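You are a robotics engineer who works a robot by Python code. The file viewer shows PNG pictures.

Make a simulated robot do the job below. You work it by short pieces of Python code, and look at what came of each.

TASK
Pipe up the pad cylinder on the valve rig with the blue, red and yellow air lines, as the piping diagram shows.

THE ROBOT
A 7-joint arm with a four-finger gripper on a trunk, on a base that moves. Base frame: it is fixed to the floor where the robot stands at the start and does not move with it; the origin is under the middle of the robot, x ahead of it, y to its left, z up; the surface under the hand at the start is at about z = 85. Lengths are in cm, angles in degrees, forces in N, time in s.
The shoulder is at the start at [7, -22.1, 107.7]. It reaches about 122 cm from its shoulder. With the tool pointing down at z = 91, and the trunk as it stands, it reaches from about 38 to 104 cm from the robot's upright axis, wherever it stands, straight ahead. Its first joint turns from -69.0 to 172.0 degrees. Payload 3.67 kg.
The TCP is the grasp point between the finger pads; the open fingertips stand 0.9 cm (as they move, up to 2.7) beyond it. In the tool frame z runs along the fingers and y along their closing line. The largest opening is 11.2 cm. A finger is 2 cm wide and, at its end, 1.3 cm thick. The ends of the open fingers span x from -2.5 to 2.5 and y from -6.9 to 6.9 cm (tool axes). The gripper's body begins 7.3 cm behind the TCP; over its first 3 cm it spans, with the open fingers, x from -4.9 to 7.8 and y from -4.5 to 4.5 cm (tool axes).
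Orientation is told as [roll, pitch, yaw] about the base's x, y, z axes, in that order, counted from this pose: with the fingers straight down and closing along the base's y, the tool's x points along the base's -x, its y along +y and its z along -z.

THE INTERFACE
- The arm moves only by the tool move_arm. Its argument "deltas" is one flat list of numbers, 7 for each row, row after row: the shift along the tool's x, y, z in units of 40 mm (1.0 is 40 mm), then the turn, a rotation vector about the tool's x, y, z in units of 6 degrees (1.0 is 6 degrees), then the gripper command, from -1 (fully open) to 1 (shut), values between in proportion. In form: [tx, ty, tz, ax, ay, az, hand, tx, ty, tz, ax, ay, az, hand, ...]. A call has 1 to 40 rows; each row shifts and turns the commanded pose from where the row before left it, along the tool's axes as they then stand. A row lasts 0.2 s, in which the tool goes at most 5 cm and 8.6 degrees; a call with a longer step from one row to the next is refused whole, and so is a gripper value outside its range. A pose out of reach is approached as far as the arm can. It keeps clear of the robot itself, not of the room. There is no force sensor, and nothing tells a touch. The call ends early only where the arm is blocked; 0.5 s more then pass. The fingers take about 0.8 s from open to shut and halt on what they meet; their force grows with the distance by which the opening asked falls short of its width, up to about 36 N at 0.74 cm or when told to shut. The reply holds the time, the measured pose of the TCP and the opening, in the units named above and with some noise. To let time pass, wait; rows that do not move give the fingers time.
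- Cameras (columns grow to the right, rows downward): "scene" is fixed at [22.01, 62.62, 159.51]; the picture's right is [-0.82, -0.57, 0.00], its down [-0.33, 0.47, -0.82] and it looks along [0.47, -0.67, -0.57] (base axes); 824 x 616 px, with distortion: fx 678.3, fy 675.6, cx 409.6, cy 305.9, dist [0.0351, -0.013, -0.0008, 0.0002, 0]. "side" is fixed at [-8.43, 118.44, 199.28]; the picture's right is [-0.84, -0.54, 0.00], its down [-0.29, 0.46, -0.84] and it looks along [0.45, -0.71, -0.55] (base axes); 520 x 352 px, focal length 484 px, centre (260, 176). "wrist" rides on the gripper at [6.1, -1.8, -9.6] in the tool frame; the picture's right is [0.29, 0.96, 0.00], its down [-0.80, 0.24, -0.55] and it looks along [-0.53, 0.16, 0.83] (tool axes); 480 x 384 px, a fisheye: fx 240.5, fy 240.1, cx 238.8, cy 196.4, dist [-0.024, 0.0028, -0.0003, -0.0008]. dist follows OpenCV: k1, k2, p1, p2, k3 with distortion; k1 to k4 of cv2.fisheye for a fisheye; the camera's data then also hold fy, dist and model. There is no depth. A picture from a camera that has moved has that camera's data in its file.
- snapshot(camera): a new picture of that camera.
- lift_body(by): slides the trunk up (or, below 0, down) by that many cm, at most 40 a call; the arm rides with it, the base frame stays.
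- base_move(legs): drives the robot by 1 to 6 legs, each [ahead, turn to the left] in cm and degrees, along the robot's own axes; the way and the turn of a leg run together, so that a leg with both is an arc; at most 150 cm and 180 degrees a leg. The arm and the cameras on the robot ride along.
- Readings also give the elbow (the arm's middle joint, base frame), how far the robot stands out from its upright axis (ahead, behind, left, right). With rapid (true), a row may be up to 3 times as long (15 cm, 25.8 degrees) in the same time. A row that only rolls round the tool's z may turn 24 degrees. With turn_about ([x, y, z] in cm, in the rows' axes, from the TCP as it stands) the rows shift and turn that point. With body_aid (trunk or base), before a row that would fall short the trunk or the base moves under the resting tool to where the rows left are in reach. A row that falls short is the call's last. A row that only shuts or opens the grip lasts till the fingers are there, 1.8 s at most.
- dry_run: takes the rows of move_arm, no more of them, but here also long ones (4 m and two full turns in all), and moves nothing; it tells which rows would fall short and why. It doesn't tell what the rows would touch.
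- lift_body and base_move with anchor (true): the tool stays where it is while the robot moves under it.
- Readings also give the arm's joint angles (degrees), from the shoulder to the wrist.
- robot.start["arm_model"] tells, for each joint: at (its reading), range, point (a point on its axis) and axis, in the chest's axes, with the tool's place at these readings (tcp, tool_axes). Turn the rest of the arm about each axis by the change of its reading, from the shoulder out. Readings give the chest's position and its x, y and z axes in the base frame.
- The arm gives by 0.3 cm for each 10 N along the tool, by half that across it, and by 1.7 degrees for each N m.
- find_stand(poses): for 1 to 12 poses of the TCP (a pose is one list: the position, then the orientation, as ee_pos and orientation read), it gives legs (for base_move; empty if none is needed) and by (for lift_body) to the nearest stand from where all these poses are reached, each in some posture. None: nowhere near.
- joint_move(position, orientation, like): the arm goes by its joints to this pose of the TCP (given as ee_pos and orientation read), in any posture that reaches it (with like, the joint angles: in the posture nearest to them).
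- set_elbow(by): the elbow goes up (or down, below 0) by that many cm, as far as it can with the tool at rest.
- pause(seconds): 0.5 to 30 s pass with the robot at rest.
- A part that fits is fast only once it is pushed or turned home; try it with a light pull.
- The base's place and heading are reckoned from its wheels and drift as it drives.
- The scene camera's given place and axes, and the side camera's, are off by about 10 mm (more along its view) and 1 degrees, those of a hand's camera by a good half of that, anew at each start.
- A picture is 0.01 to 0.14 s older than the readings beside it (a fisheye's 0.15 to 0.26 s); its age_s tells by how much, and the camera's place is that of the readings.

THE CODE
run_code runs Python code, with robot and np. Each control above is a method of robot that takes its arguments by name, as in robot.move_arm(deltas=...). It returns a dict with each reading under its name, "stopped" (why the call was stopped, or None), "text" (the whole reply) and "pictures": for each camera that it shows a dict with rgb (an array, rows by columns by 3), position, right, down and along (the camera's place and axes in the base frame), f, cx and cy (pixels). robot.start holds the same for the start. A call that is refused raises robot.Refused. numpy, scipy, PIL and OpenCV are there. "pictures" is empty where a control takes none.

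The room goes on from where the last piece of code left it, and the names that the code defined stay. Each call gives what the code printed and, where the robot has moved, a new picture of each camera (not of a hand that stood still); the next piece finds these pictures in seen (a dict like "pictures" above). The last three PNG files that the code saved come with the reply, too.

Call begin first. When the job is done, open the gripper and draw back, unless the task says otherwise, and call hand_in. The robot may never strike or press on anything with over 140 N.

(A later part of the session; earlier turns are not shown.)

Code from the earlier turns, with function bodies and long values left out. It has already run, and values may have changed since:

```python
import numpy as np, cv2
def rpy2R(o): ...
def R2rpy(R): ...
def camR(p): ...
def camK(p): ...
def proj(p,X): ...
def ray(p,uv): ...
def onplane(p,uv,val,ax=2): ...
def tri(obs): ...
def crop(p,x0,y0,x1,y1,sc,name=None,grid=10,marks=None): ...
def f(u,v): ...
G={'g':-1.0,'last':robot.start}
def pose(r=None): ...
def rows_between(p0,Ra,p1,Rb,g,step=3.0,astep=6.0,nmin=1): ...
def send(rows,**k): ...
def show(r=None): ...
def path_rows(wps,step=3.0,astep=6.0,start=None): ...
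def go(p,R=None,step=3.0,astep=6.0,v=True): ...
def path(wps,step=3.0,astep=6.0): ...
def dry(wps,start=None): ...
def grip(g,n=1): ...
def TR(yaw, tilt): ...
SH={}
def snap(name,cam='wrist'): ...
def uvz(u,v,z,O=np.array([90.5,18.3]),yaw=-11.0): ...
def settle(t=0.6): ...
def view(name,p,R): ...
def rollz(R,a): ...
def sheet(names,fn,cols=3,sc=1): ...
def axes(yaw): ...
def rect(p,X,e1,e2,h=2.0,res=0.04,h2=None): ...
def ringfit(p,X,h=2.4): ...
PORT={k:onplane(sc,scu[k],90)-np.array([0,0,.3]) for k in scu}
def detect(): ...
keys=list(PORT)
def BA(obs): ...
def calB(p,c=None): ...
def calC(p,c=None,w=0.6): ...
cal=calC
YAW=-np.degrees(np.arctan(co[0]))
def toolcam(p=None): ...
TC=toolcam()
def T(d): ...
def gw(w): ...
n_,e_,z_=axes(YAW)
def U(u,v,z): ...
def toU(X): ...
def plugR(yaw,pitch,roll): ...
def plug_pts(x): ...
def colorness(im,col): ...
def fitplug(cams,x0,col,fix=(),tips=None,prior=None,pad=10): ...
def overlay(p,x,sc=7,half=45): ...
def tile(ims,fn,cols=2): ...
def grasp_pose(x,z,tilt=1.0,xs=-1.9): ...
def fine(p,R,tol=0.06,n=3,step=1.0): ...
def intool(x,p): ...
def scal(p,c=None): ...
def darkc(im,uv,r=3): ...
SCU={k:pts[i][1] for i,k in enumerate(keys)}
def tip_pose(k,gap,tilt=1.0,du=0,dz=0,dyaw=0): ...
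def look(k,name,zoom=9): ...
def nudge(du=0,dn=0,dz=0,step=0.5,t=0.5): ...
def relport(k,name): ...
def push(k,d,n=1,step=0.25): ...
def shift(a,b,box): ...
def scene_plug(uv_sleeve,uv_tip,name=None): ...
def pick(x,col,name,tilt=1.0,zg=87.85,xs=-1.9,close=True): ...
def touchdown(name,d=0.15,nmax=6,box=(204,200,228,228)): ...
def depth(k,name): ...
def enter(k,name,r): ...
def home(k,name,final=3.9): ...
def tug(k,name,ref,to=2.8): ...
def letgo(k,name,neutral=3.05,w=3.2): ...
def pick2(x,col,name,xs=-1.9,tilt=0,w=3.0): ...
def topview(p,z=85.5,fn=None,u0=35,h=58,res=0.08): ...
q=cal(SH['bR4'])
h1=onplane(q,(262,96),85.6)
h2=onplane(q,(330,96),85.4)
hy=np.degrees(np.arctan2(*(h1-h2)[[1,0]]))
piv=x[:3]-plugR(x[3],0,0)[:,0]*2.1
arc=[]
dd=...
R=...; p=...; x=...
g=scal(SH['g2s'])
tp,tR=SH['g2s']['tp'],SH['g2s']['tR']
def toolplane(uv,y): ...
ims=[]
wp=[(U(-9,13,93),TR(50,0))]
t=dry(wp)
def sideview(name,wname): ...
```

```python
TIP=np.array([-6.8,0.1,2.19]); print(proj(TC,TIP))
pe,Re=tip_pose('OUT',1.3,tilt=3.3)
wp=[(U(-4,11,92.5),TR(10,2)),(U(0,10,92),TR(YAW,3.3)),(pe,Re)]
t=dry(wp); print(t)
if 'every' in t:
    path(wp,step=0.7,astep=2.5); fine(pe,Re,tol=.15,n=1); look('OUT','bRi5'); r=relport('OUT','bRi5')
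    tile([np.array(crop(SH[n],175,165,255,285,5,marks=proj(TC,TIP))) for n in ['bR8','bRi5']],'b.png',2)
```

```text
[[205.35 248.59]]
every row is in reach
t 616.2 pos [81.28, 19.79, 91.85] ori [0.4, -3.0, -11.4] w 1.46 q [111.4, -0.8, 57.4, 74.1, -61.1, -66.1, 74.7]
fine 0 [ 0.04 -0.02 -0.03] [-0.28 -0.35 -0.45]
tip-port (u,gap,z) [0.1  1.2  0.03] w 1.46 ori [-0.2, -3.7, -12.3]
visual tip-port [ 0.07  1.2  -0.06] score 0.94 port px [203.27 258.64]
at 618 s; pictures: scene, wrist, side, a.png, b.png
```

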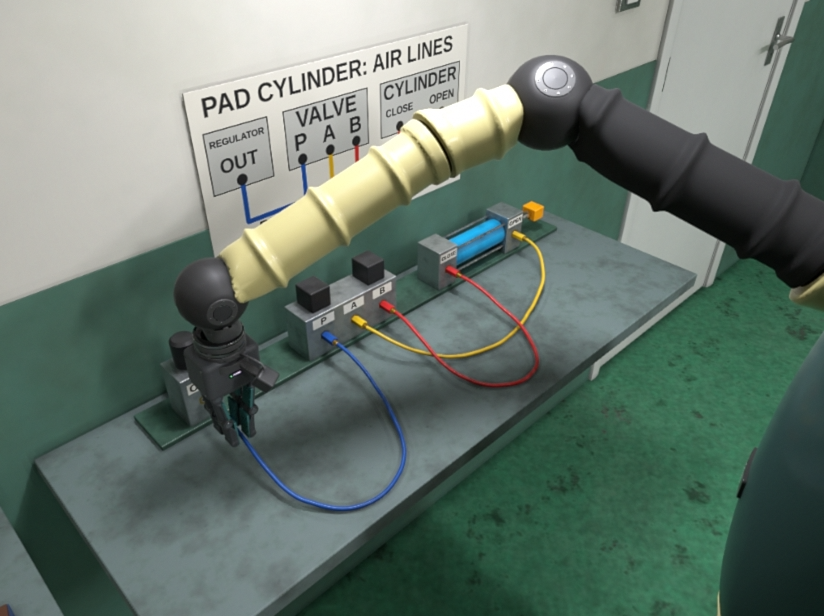

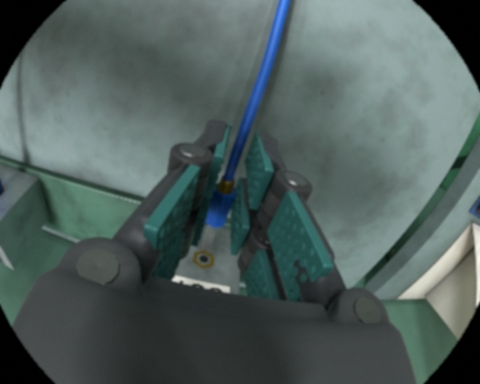

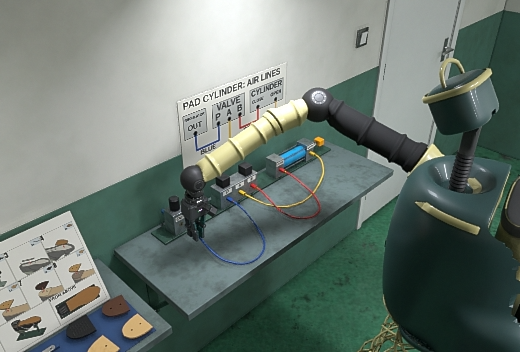

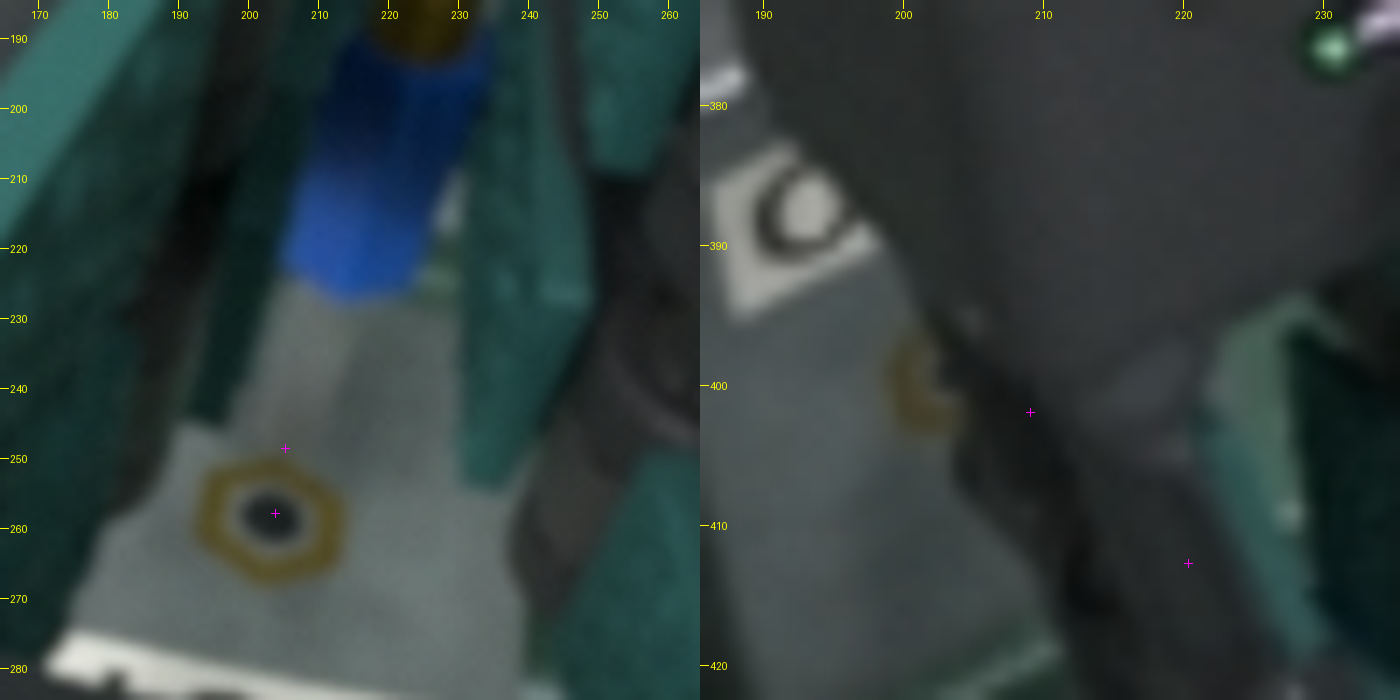

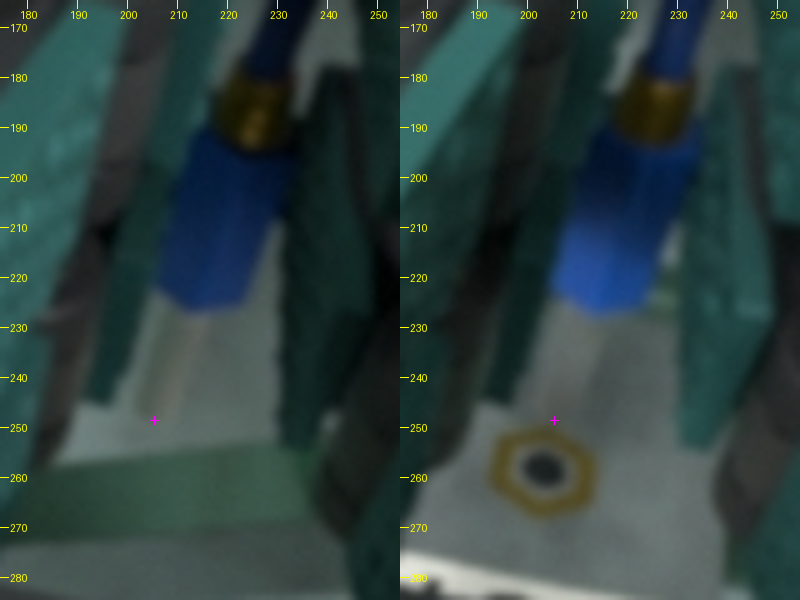

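```python
SB=(210,176,238,202)
enter('OUT','bRi',np.array([0.08,1.22,-0.04]))
```

```text
tip-port (u,gap,z) [-0.02  0.27 -0.16] w 1.46 ori [-0.2, -3.7, -12.3]
moved [-0.07  0.44  0.13] depth 0.17 [-0.2, -3.7, -12.4] 1.46
moved [0.12 0.57 0.04] depth 0.74 [-0.2, -3.8, -12.4] 1.46
tip-port (u,gap,z) [ 0.04 -0.74 -0.01] w 1.46 ori [-0.2, -3.8, -12.4]
cmd 0.85 slip [-0.03 -0.05  0.99]
at 622 s; pictures: scene, wrist, side, a.png, b.png
```

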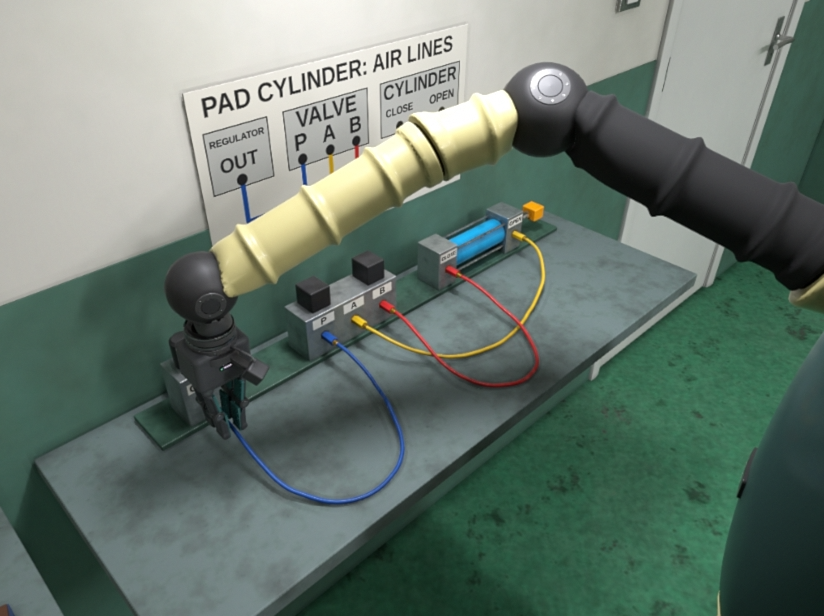

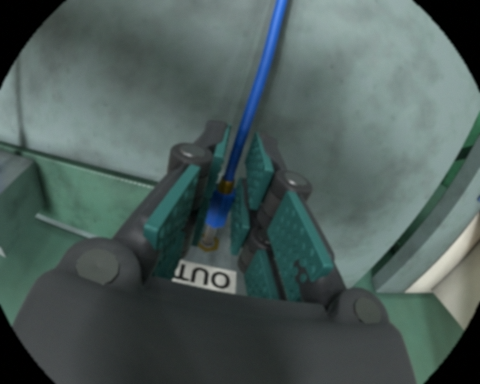

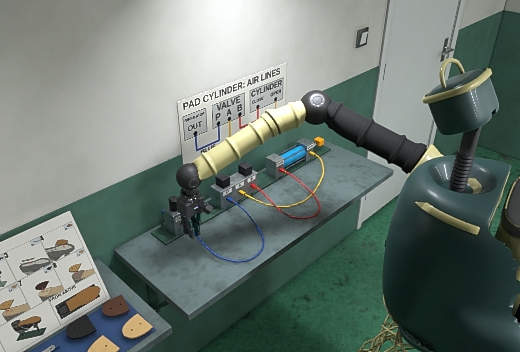

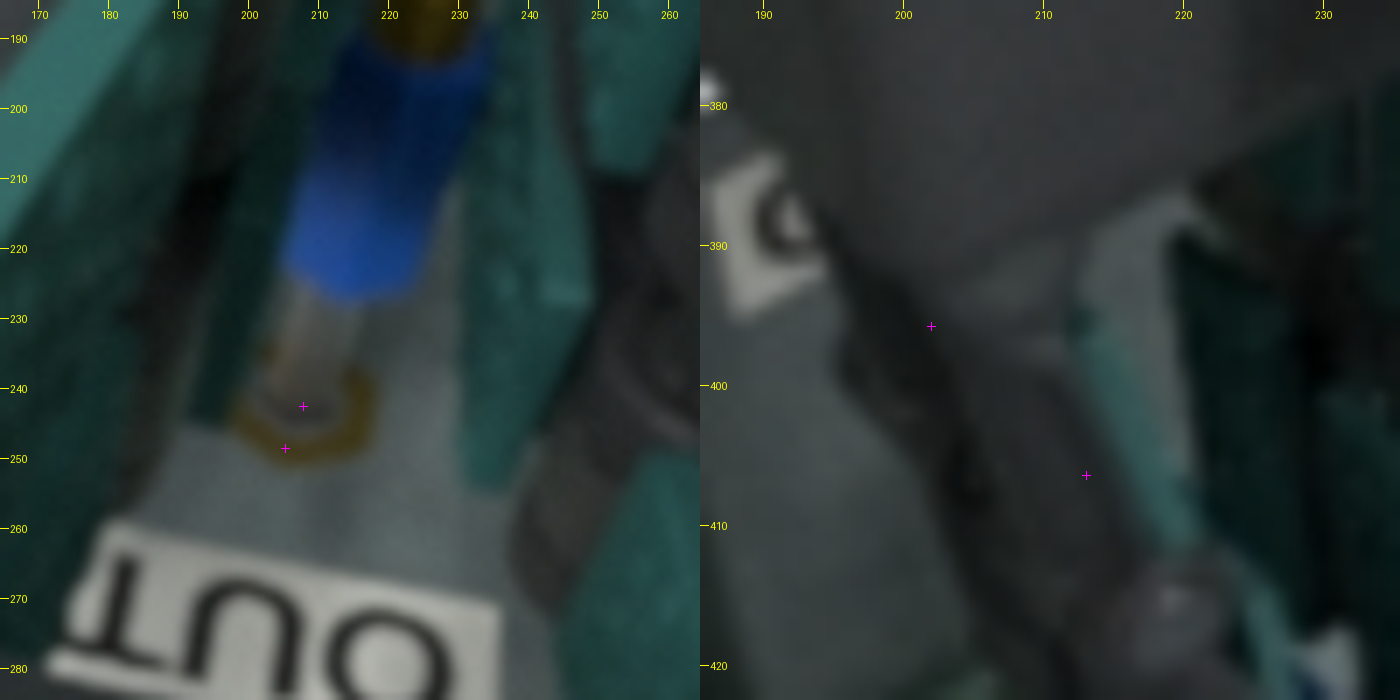

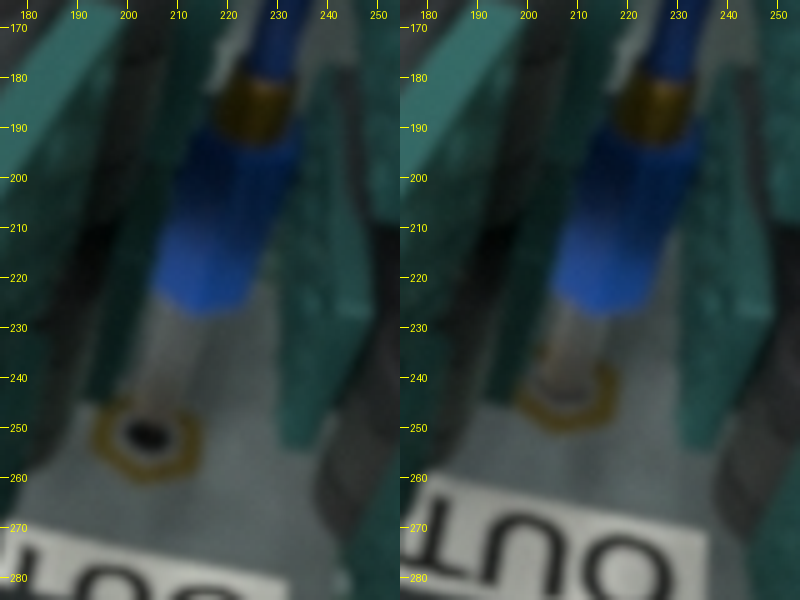

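```python
G['cmd']=0.72
ns=home('OUT','bRi',final=3.9)
tile([np.array(crop(SH[m],175,165,255,285,4)) for m in ns[-4:]],'b.png',4)
```

```text
cmd 1.17 depth 1.10 label [ 1.07 -2.89  0.98] slip [ 0.01 -0.04  0.99] [-0.2, -3.8, -12.5] 1.46
cmd 1.62 depth 1.59 label [ 1.31 -3.95  0.98] slip [-0.01 -0.02  0.99] [-0.2, -3.9, -12.5] 1.46
cmd 2.07 depth 1.87 label [ 1.27 -3.24  0.98] slip [-0.02 -0.07  0.99] [0.0, -3.5, -12.3] 1.46
cmd 2.52 depth 2.04 label [ 0.25 -1.23  1.  ] slip [-0.01 -0.13  0.99] [-0.2, -3.6, -12.5] 1.46
cmd 2.97 depth 2.69 label [ 2.21 -5.27  0.98] slip [ 0.26 -0.58  0.95] [-0.1, -3.6, -12.4] 1.46
cmd 3.25 depth 2.82 label [ 1.37 -2.95  0.98] slip [-0.21 -0.47  0.9 ] [-0.1, -3.5, -12.2] 1.46
cmd 3.53 depth 3.03 label [ 0.31 -1.61  0.97] slip [ 0.14 -0.56  0.91] [-0.3, -3.4, -12.4] 1.46
cmd 3.81 depth 3.10 label [-0.09 -0.13  1.  ] slip [ 0.11 -0.76  0.9 ] [-0.3, -3.1, -12.4] 1.46
cmd 3.90 depth 3.10 label [0.01 0.01 1.  ] slip [ 0.02 -0.85  0.89] [-0.3, -3.1, -12.4] 1.46
at 632 s; pictures: scene, wrist, side, b.png
```

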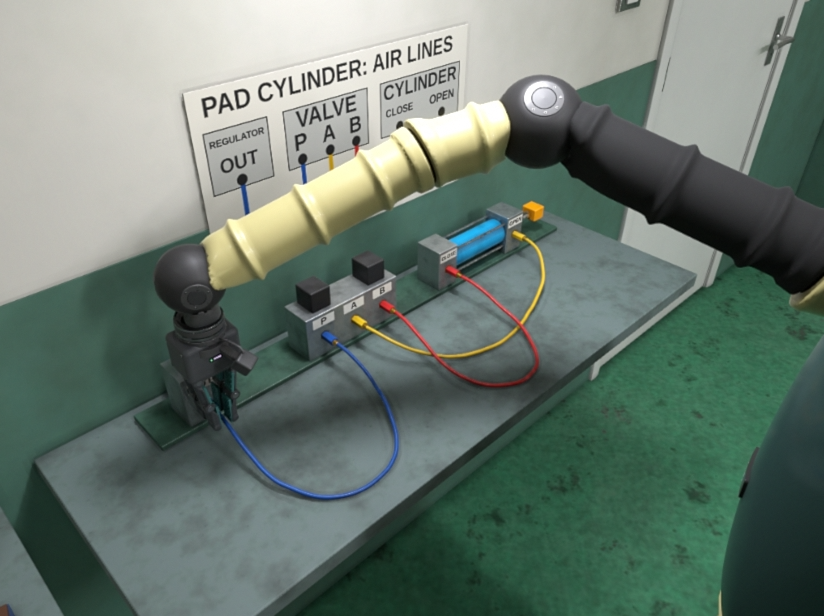

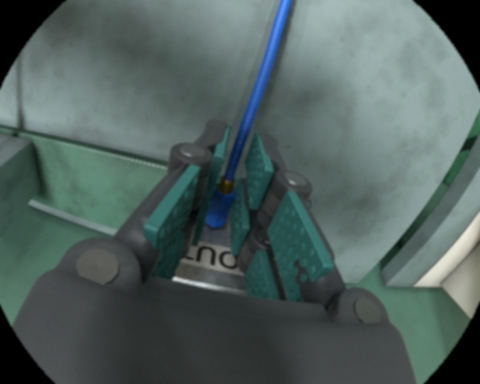

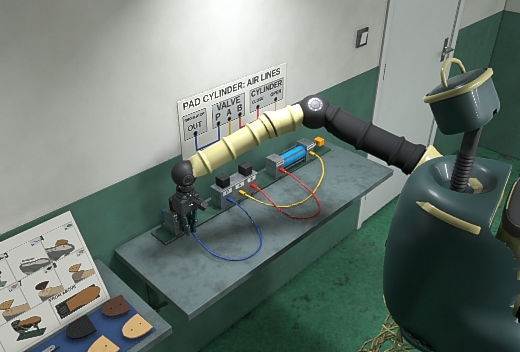

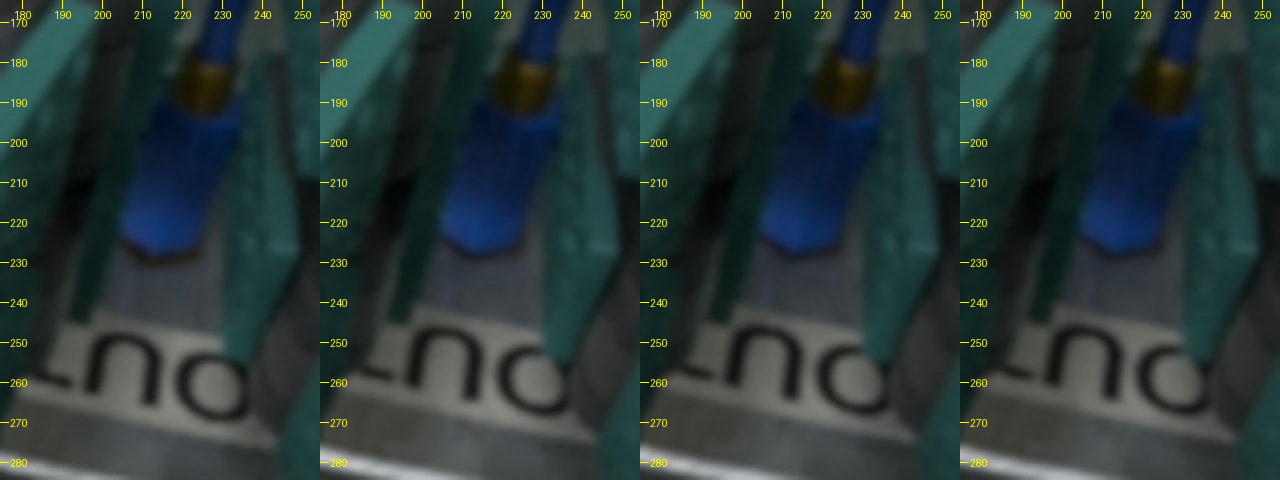

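```python
n=tug('OUT','bRi',ns[-1],to=2.7)
letgo('OUT','bRi',neutral=3.1)
grip(-1.0)
ims=[]
for k in keys:
    u=toU(PORT[k])[0]
    wp=[(U(u,6.0,103),TR(YAW+(0),-10))] 
    # look steeply down: camera behind the hand, so lean the hand little and stay high
    wp=[(U(u,7.5,101),TR(YAW,5))]
    t=dry(wp)
    if 'every' not in t: print(k,t); continue
    path(wp,step=2.5); settle(); q=cal(snap('chk'+k))
    x=np.r_[PORT[k]-n_*1.3,YAW,0,30]
    ims.append(overlay(q,x,7,32))
tile(ims,'a.png',3)
```

```text
pull: cmd 2.70 depth 2.97 label [0.51 1.15 0.96] slip [0.23 0.07 0.97] [0.0, -4.3, -12.1]
t 637.3 pos [85.56, 19.04, 91.69] ori [-0.1, -3.7, -12.3] w 3.25 q [109.0, -2.1, 57.2, 66.6, -61.1, -68.5, 70.6]
t 639.9 pos [80.72, 19.88, 100.67] ori [-0.1, -3.8, -12.3] w 3.25 q [117.1, -0.4, 59.5, 74.1, -57.6, -71.0, 74.5]
t 640.6 pos [80.72, 19.88, 100.72] ori [-0.2, -3.5, -12.3] w 11.21 q [116.6, -0.1, 60.3, 74.0, -58.3, -71.5, 74.7]
t 641.3 pos [81.6, 19.8, 100.81] ori [-0.1, -5.0, -11.8] w 11.21 q [116.7, -0.4, 59.8, 73.1, -58.9, -71.1, 73.8]
t 644.3 pos [77.6, -2.09, 101.03] ori [0.2, -5.1, -11.7] w 11.21 q [124.0, 21.7, 53.9, 96.5, -64.0, -65.9, 72.2]
t 646.0 pos [75.64, -8.81, 101.37] ori [0.1, -5.1, -11.7] w 11.21 q [126.3, 28.5, 51.8, 102.0, -65.9, -65.9, 70.6]
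t 647.7 pos [74.44, -15.15, 101.13] ori [0.2, -5.1, -11.7] w 11.21 q [128.2, 34.8, 49.8, 105.3, -67.7, -66.4, 67.9]
t 650.2 pos [70.76, -31.45, 100.57] ori [-0.1, -4.7, -11.9] w 11.21 q [133.6, 51.4, 43.5, 110.3, -72.8, -70.4, 58.0]
t 653.2 pos [66.87, -51.16, 101.19] ori [-0.1, -5.2, -12.3] w 11.21 q [142.7, 70.3, 37.2, 107.3, -79.1, -80.0, 41.3]
at 654 s; pictures: scene, wrist, side, a.png
```

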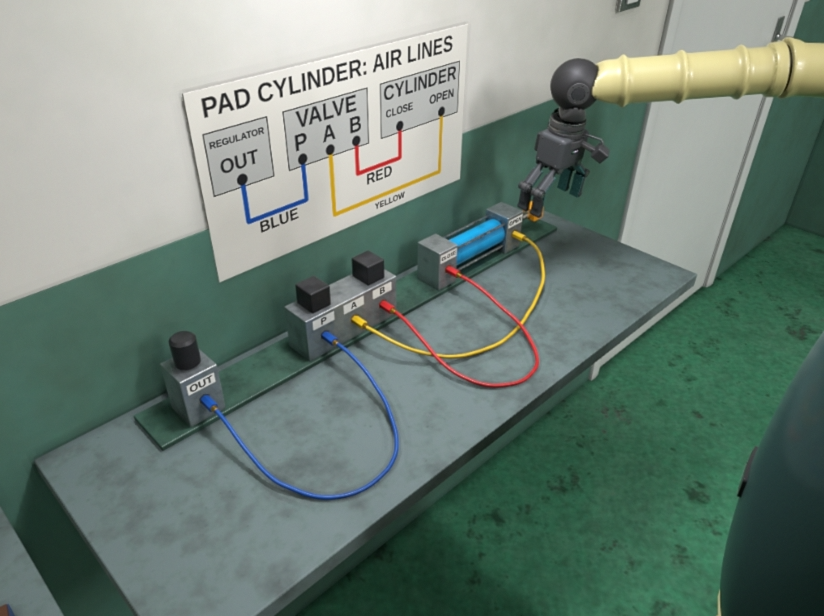

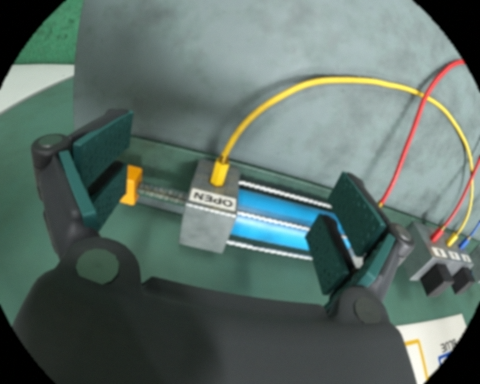

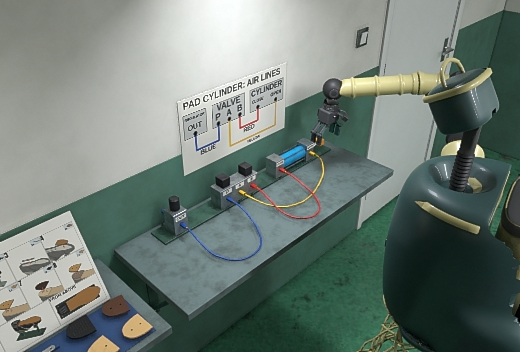

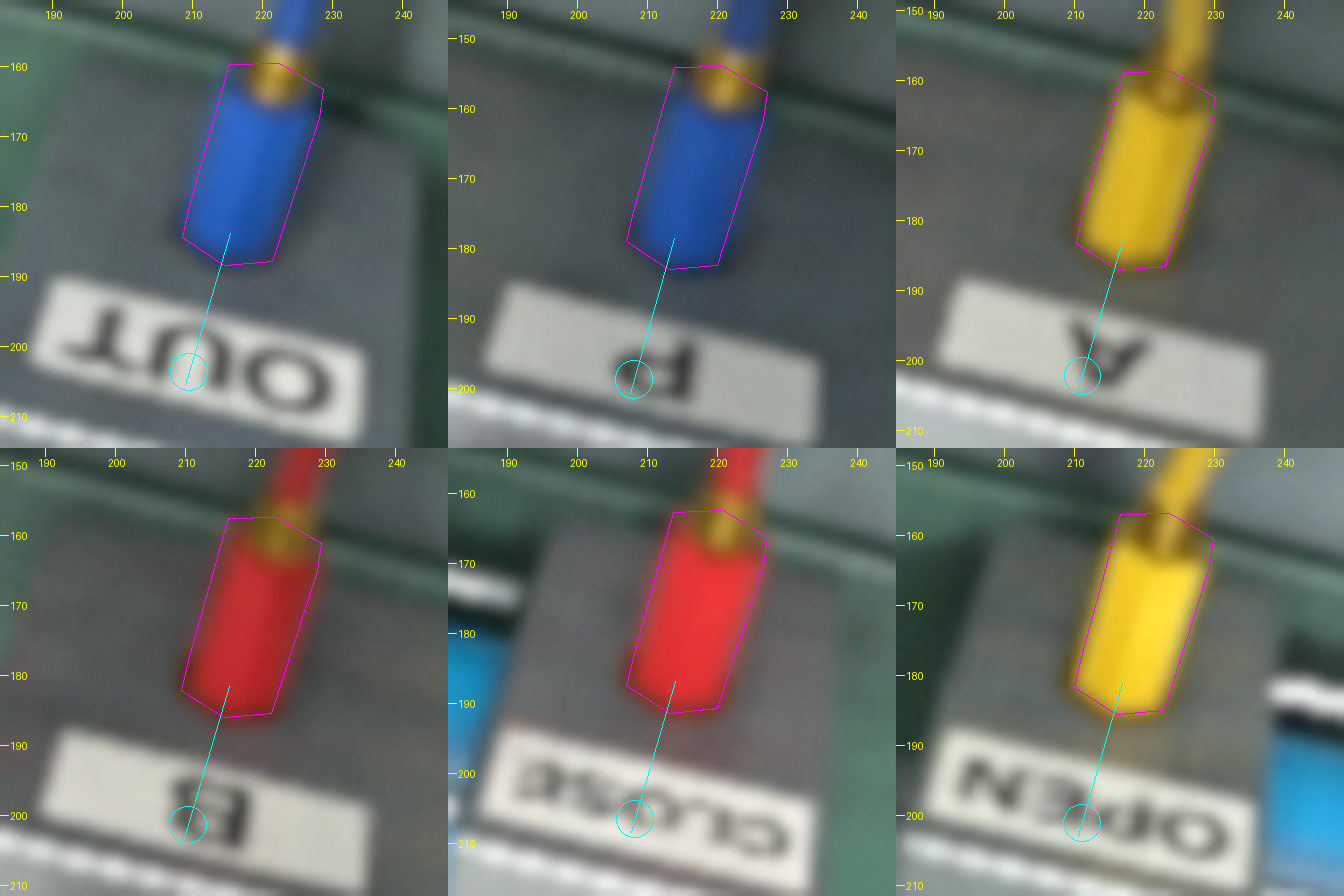

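```python
wp=[(U(60,18,112),TR(YAW,0)),(np.array([58,-24,120.]),TR(0,0))]
t=dry(wp); print(t)
if 'every' in t: path(wp)
a=snap('f0','scene'); settle(10); b=snap('f1','scene'); show()
crop(b,130,170,590,520,3,'a.png',grid=0)
for k in keys:
    c=SCU[k].astype(int); print(k,shift('f0','f1',(c[0]-4,c[1]-6,c[0]+18,c[1]+14)))
```

```text
every row is in reach
t 656.9 pos [57.98, -23.89, 119.96] ori [0.1, -0.2, 0.1] w 11.21 q [149.9, 50.5, 51.7, 117.3, -54.1, -86.3, 52.9]
t 666.9 pos [58.01, -23.94, 119.91] ori [0.2, -0.1, 0.1] w 11.21 q [149.8, 50.6, 51.7, 117.3, -54.1, -86.2, 52.9]
OUT [ 0.03 -0.01  1.  ]
P [-0.  0.  1.]
A [-0.01  0.    1.  ]
B [-0.    0.02  1.  ]
CLOSE [ 0. -0.  1.]
OPEN [-0.01 -0.    1.  ]
at 667 s; pictures: scene, wrist, side, a.png
```

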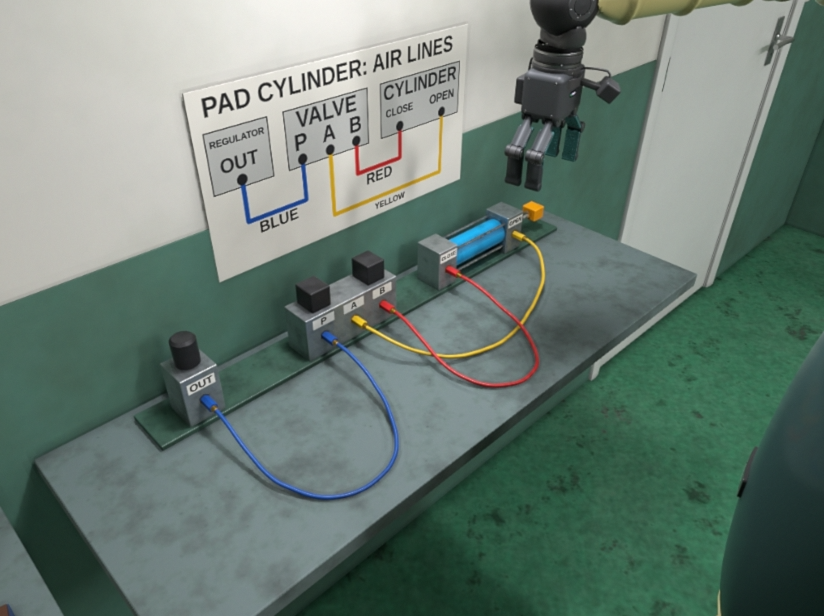

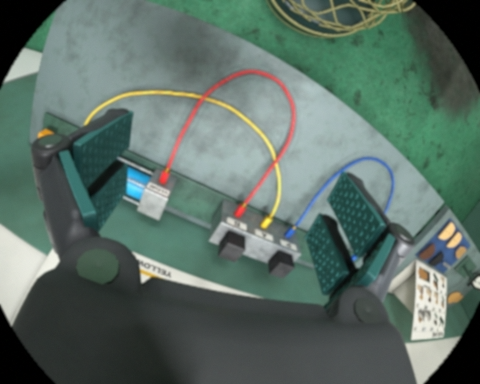

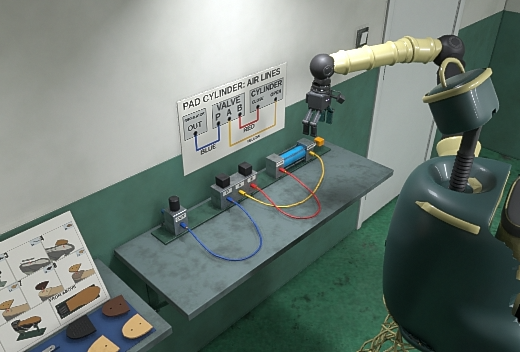

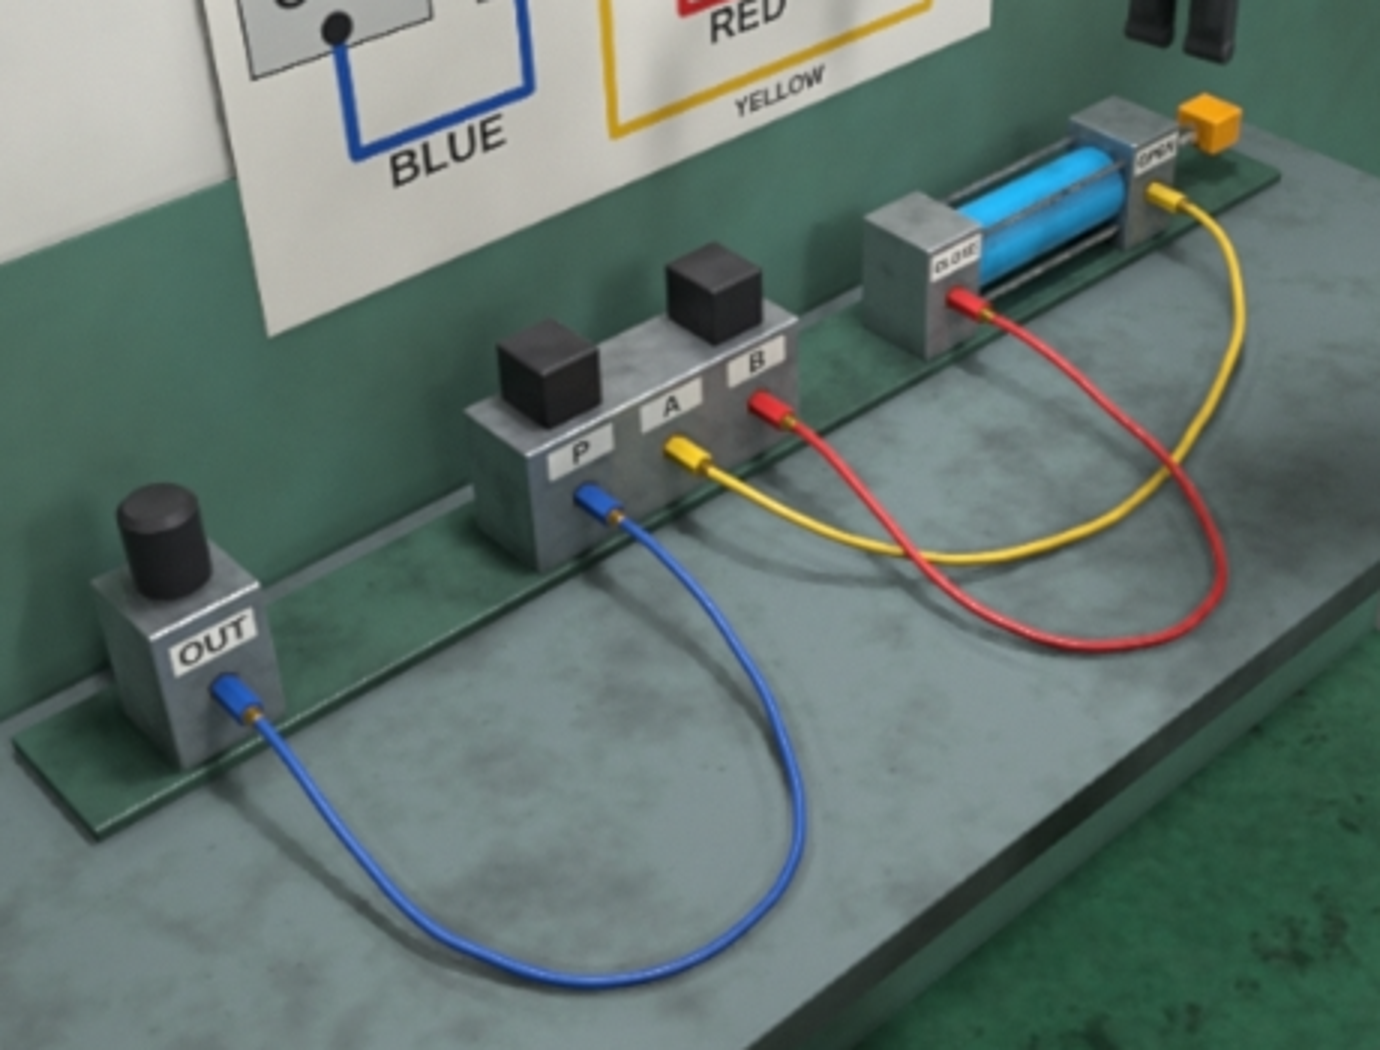

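Request:
hand_in()

```text
Handed in.
```

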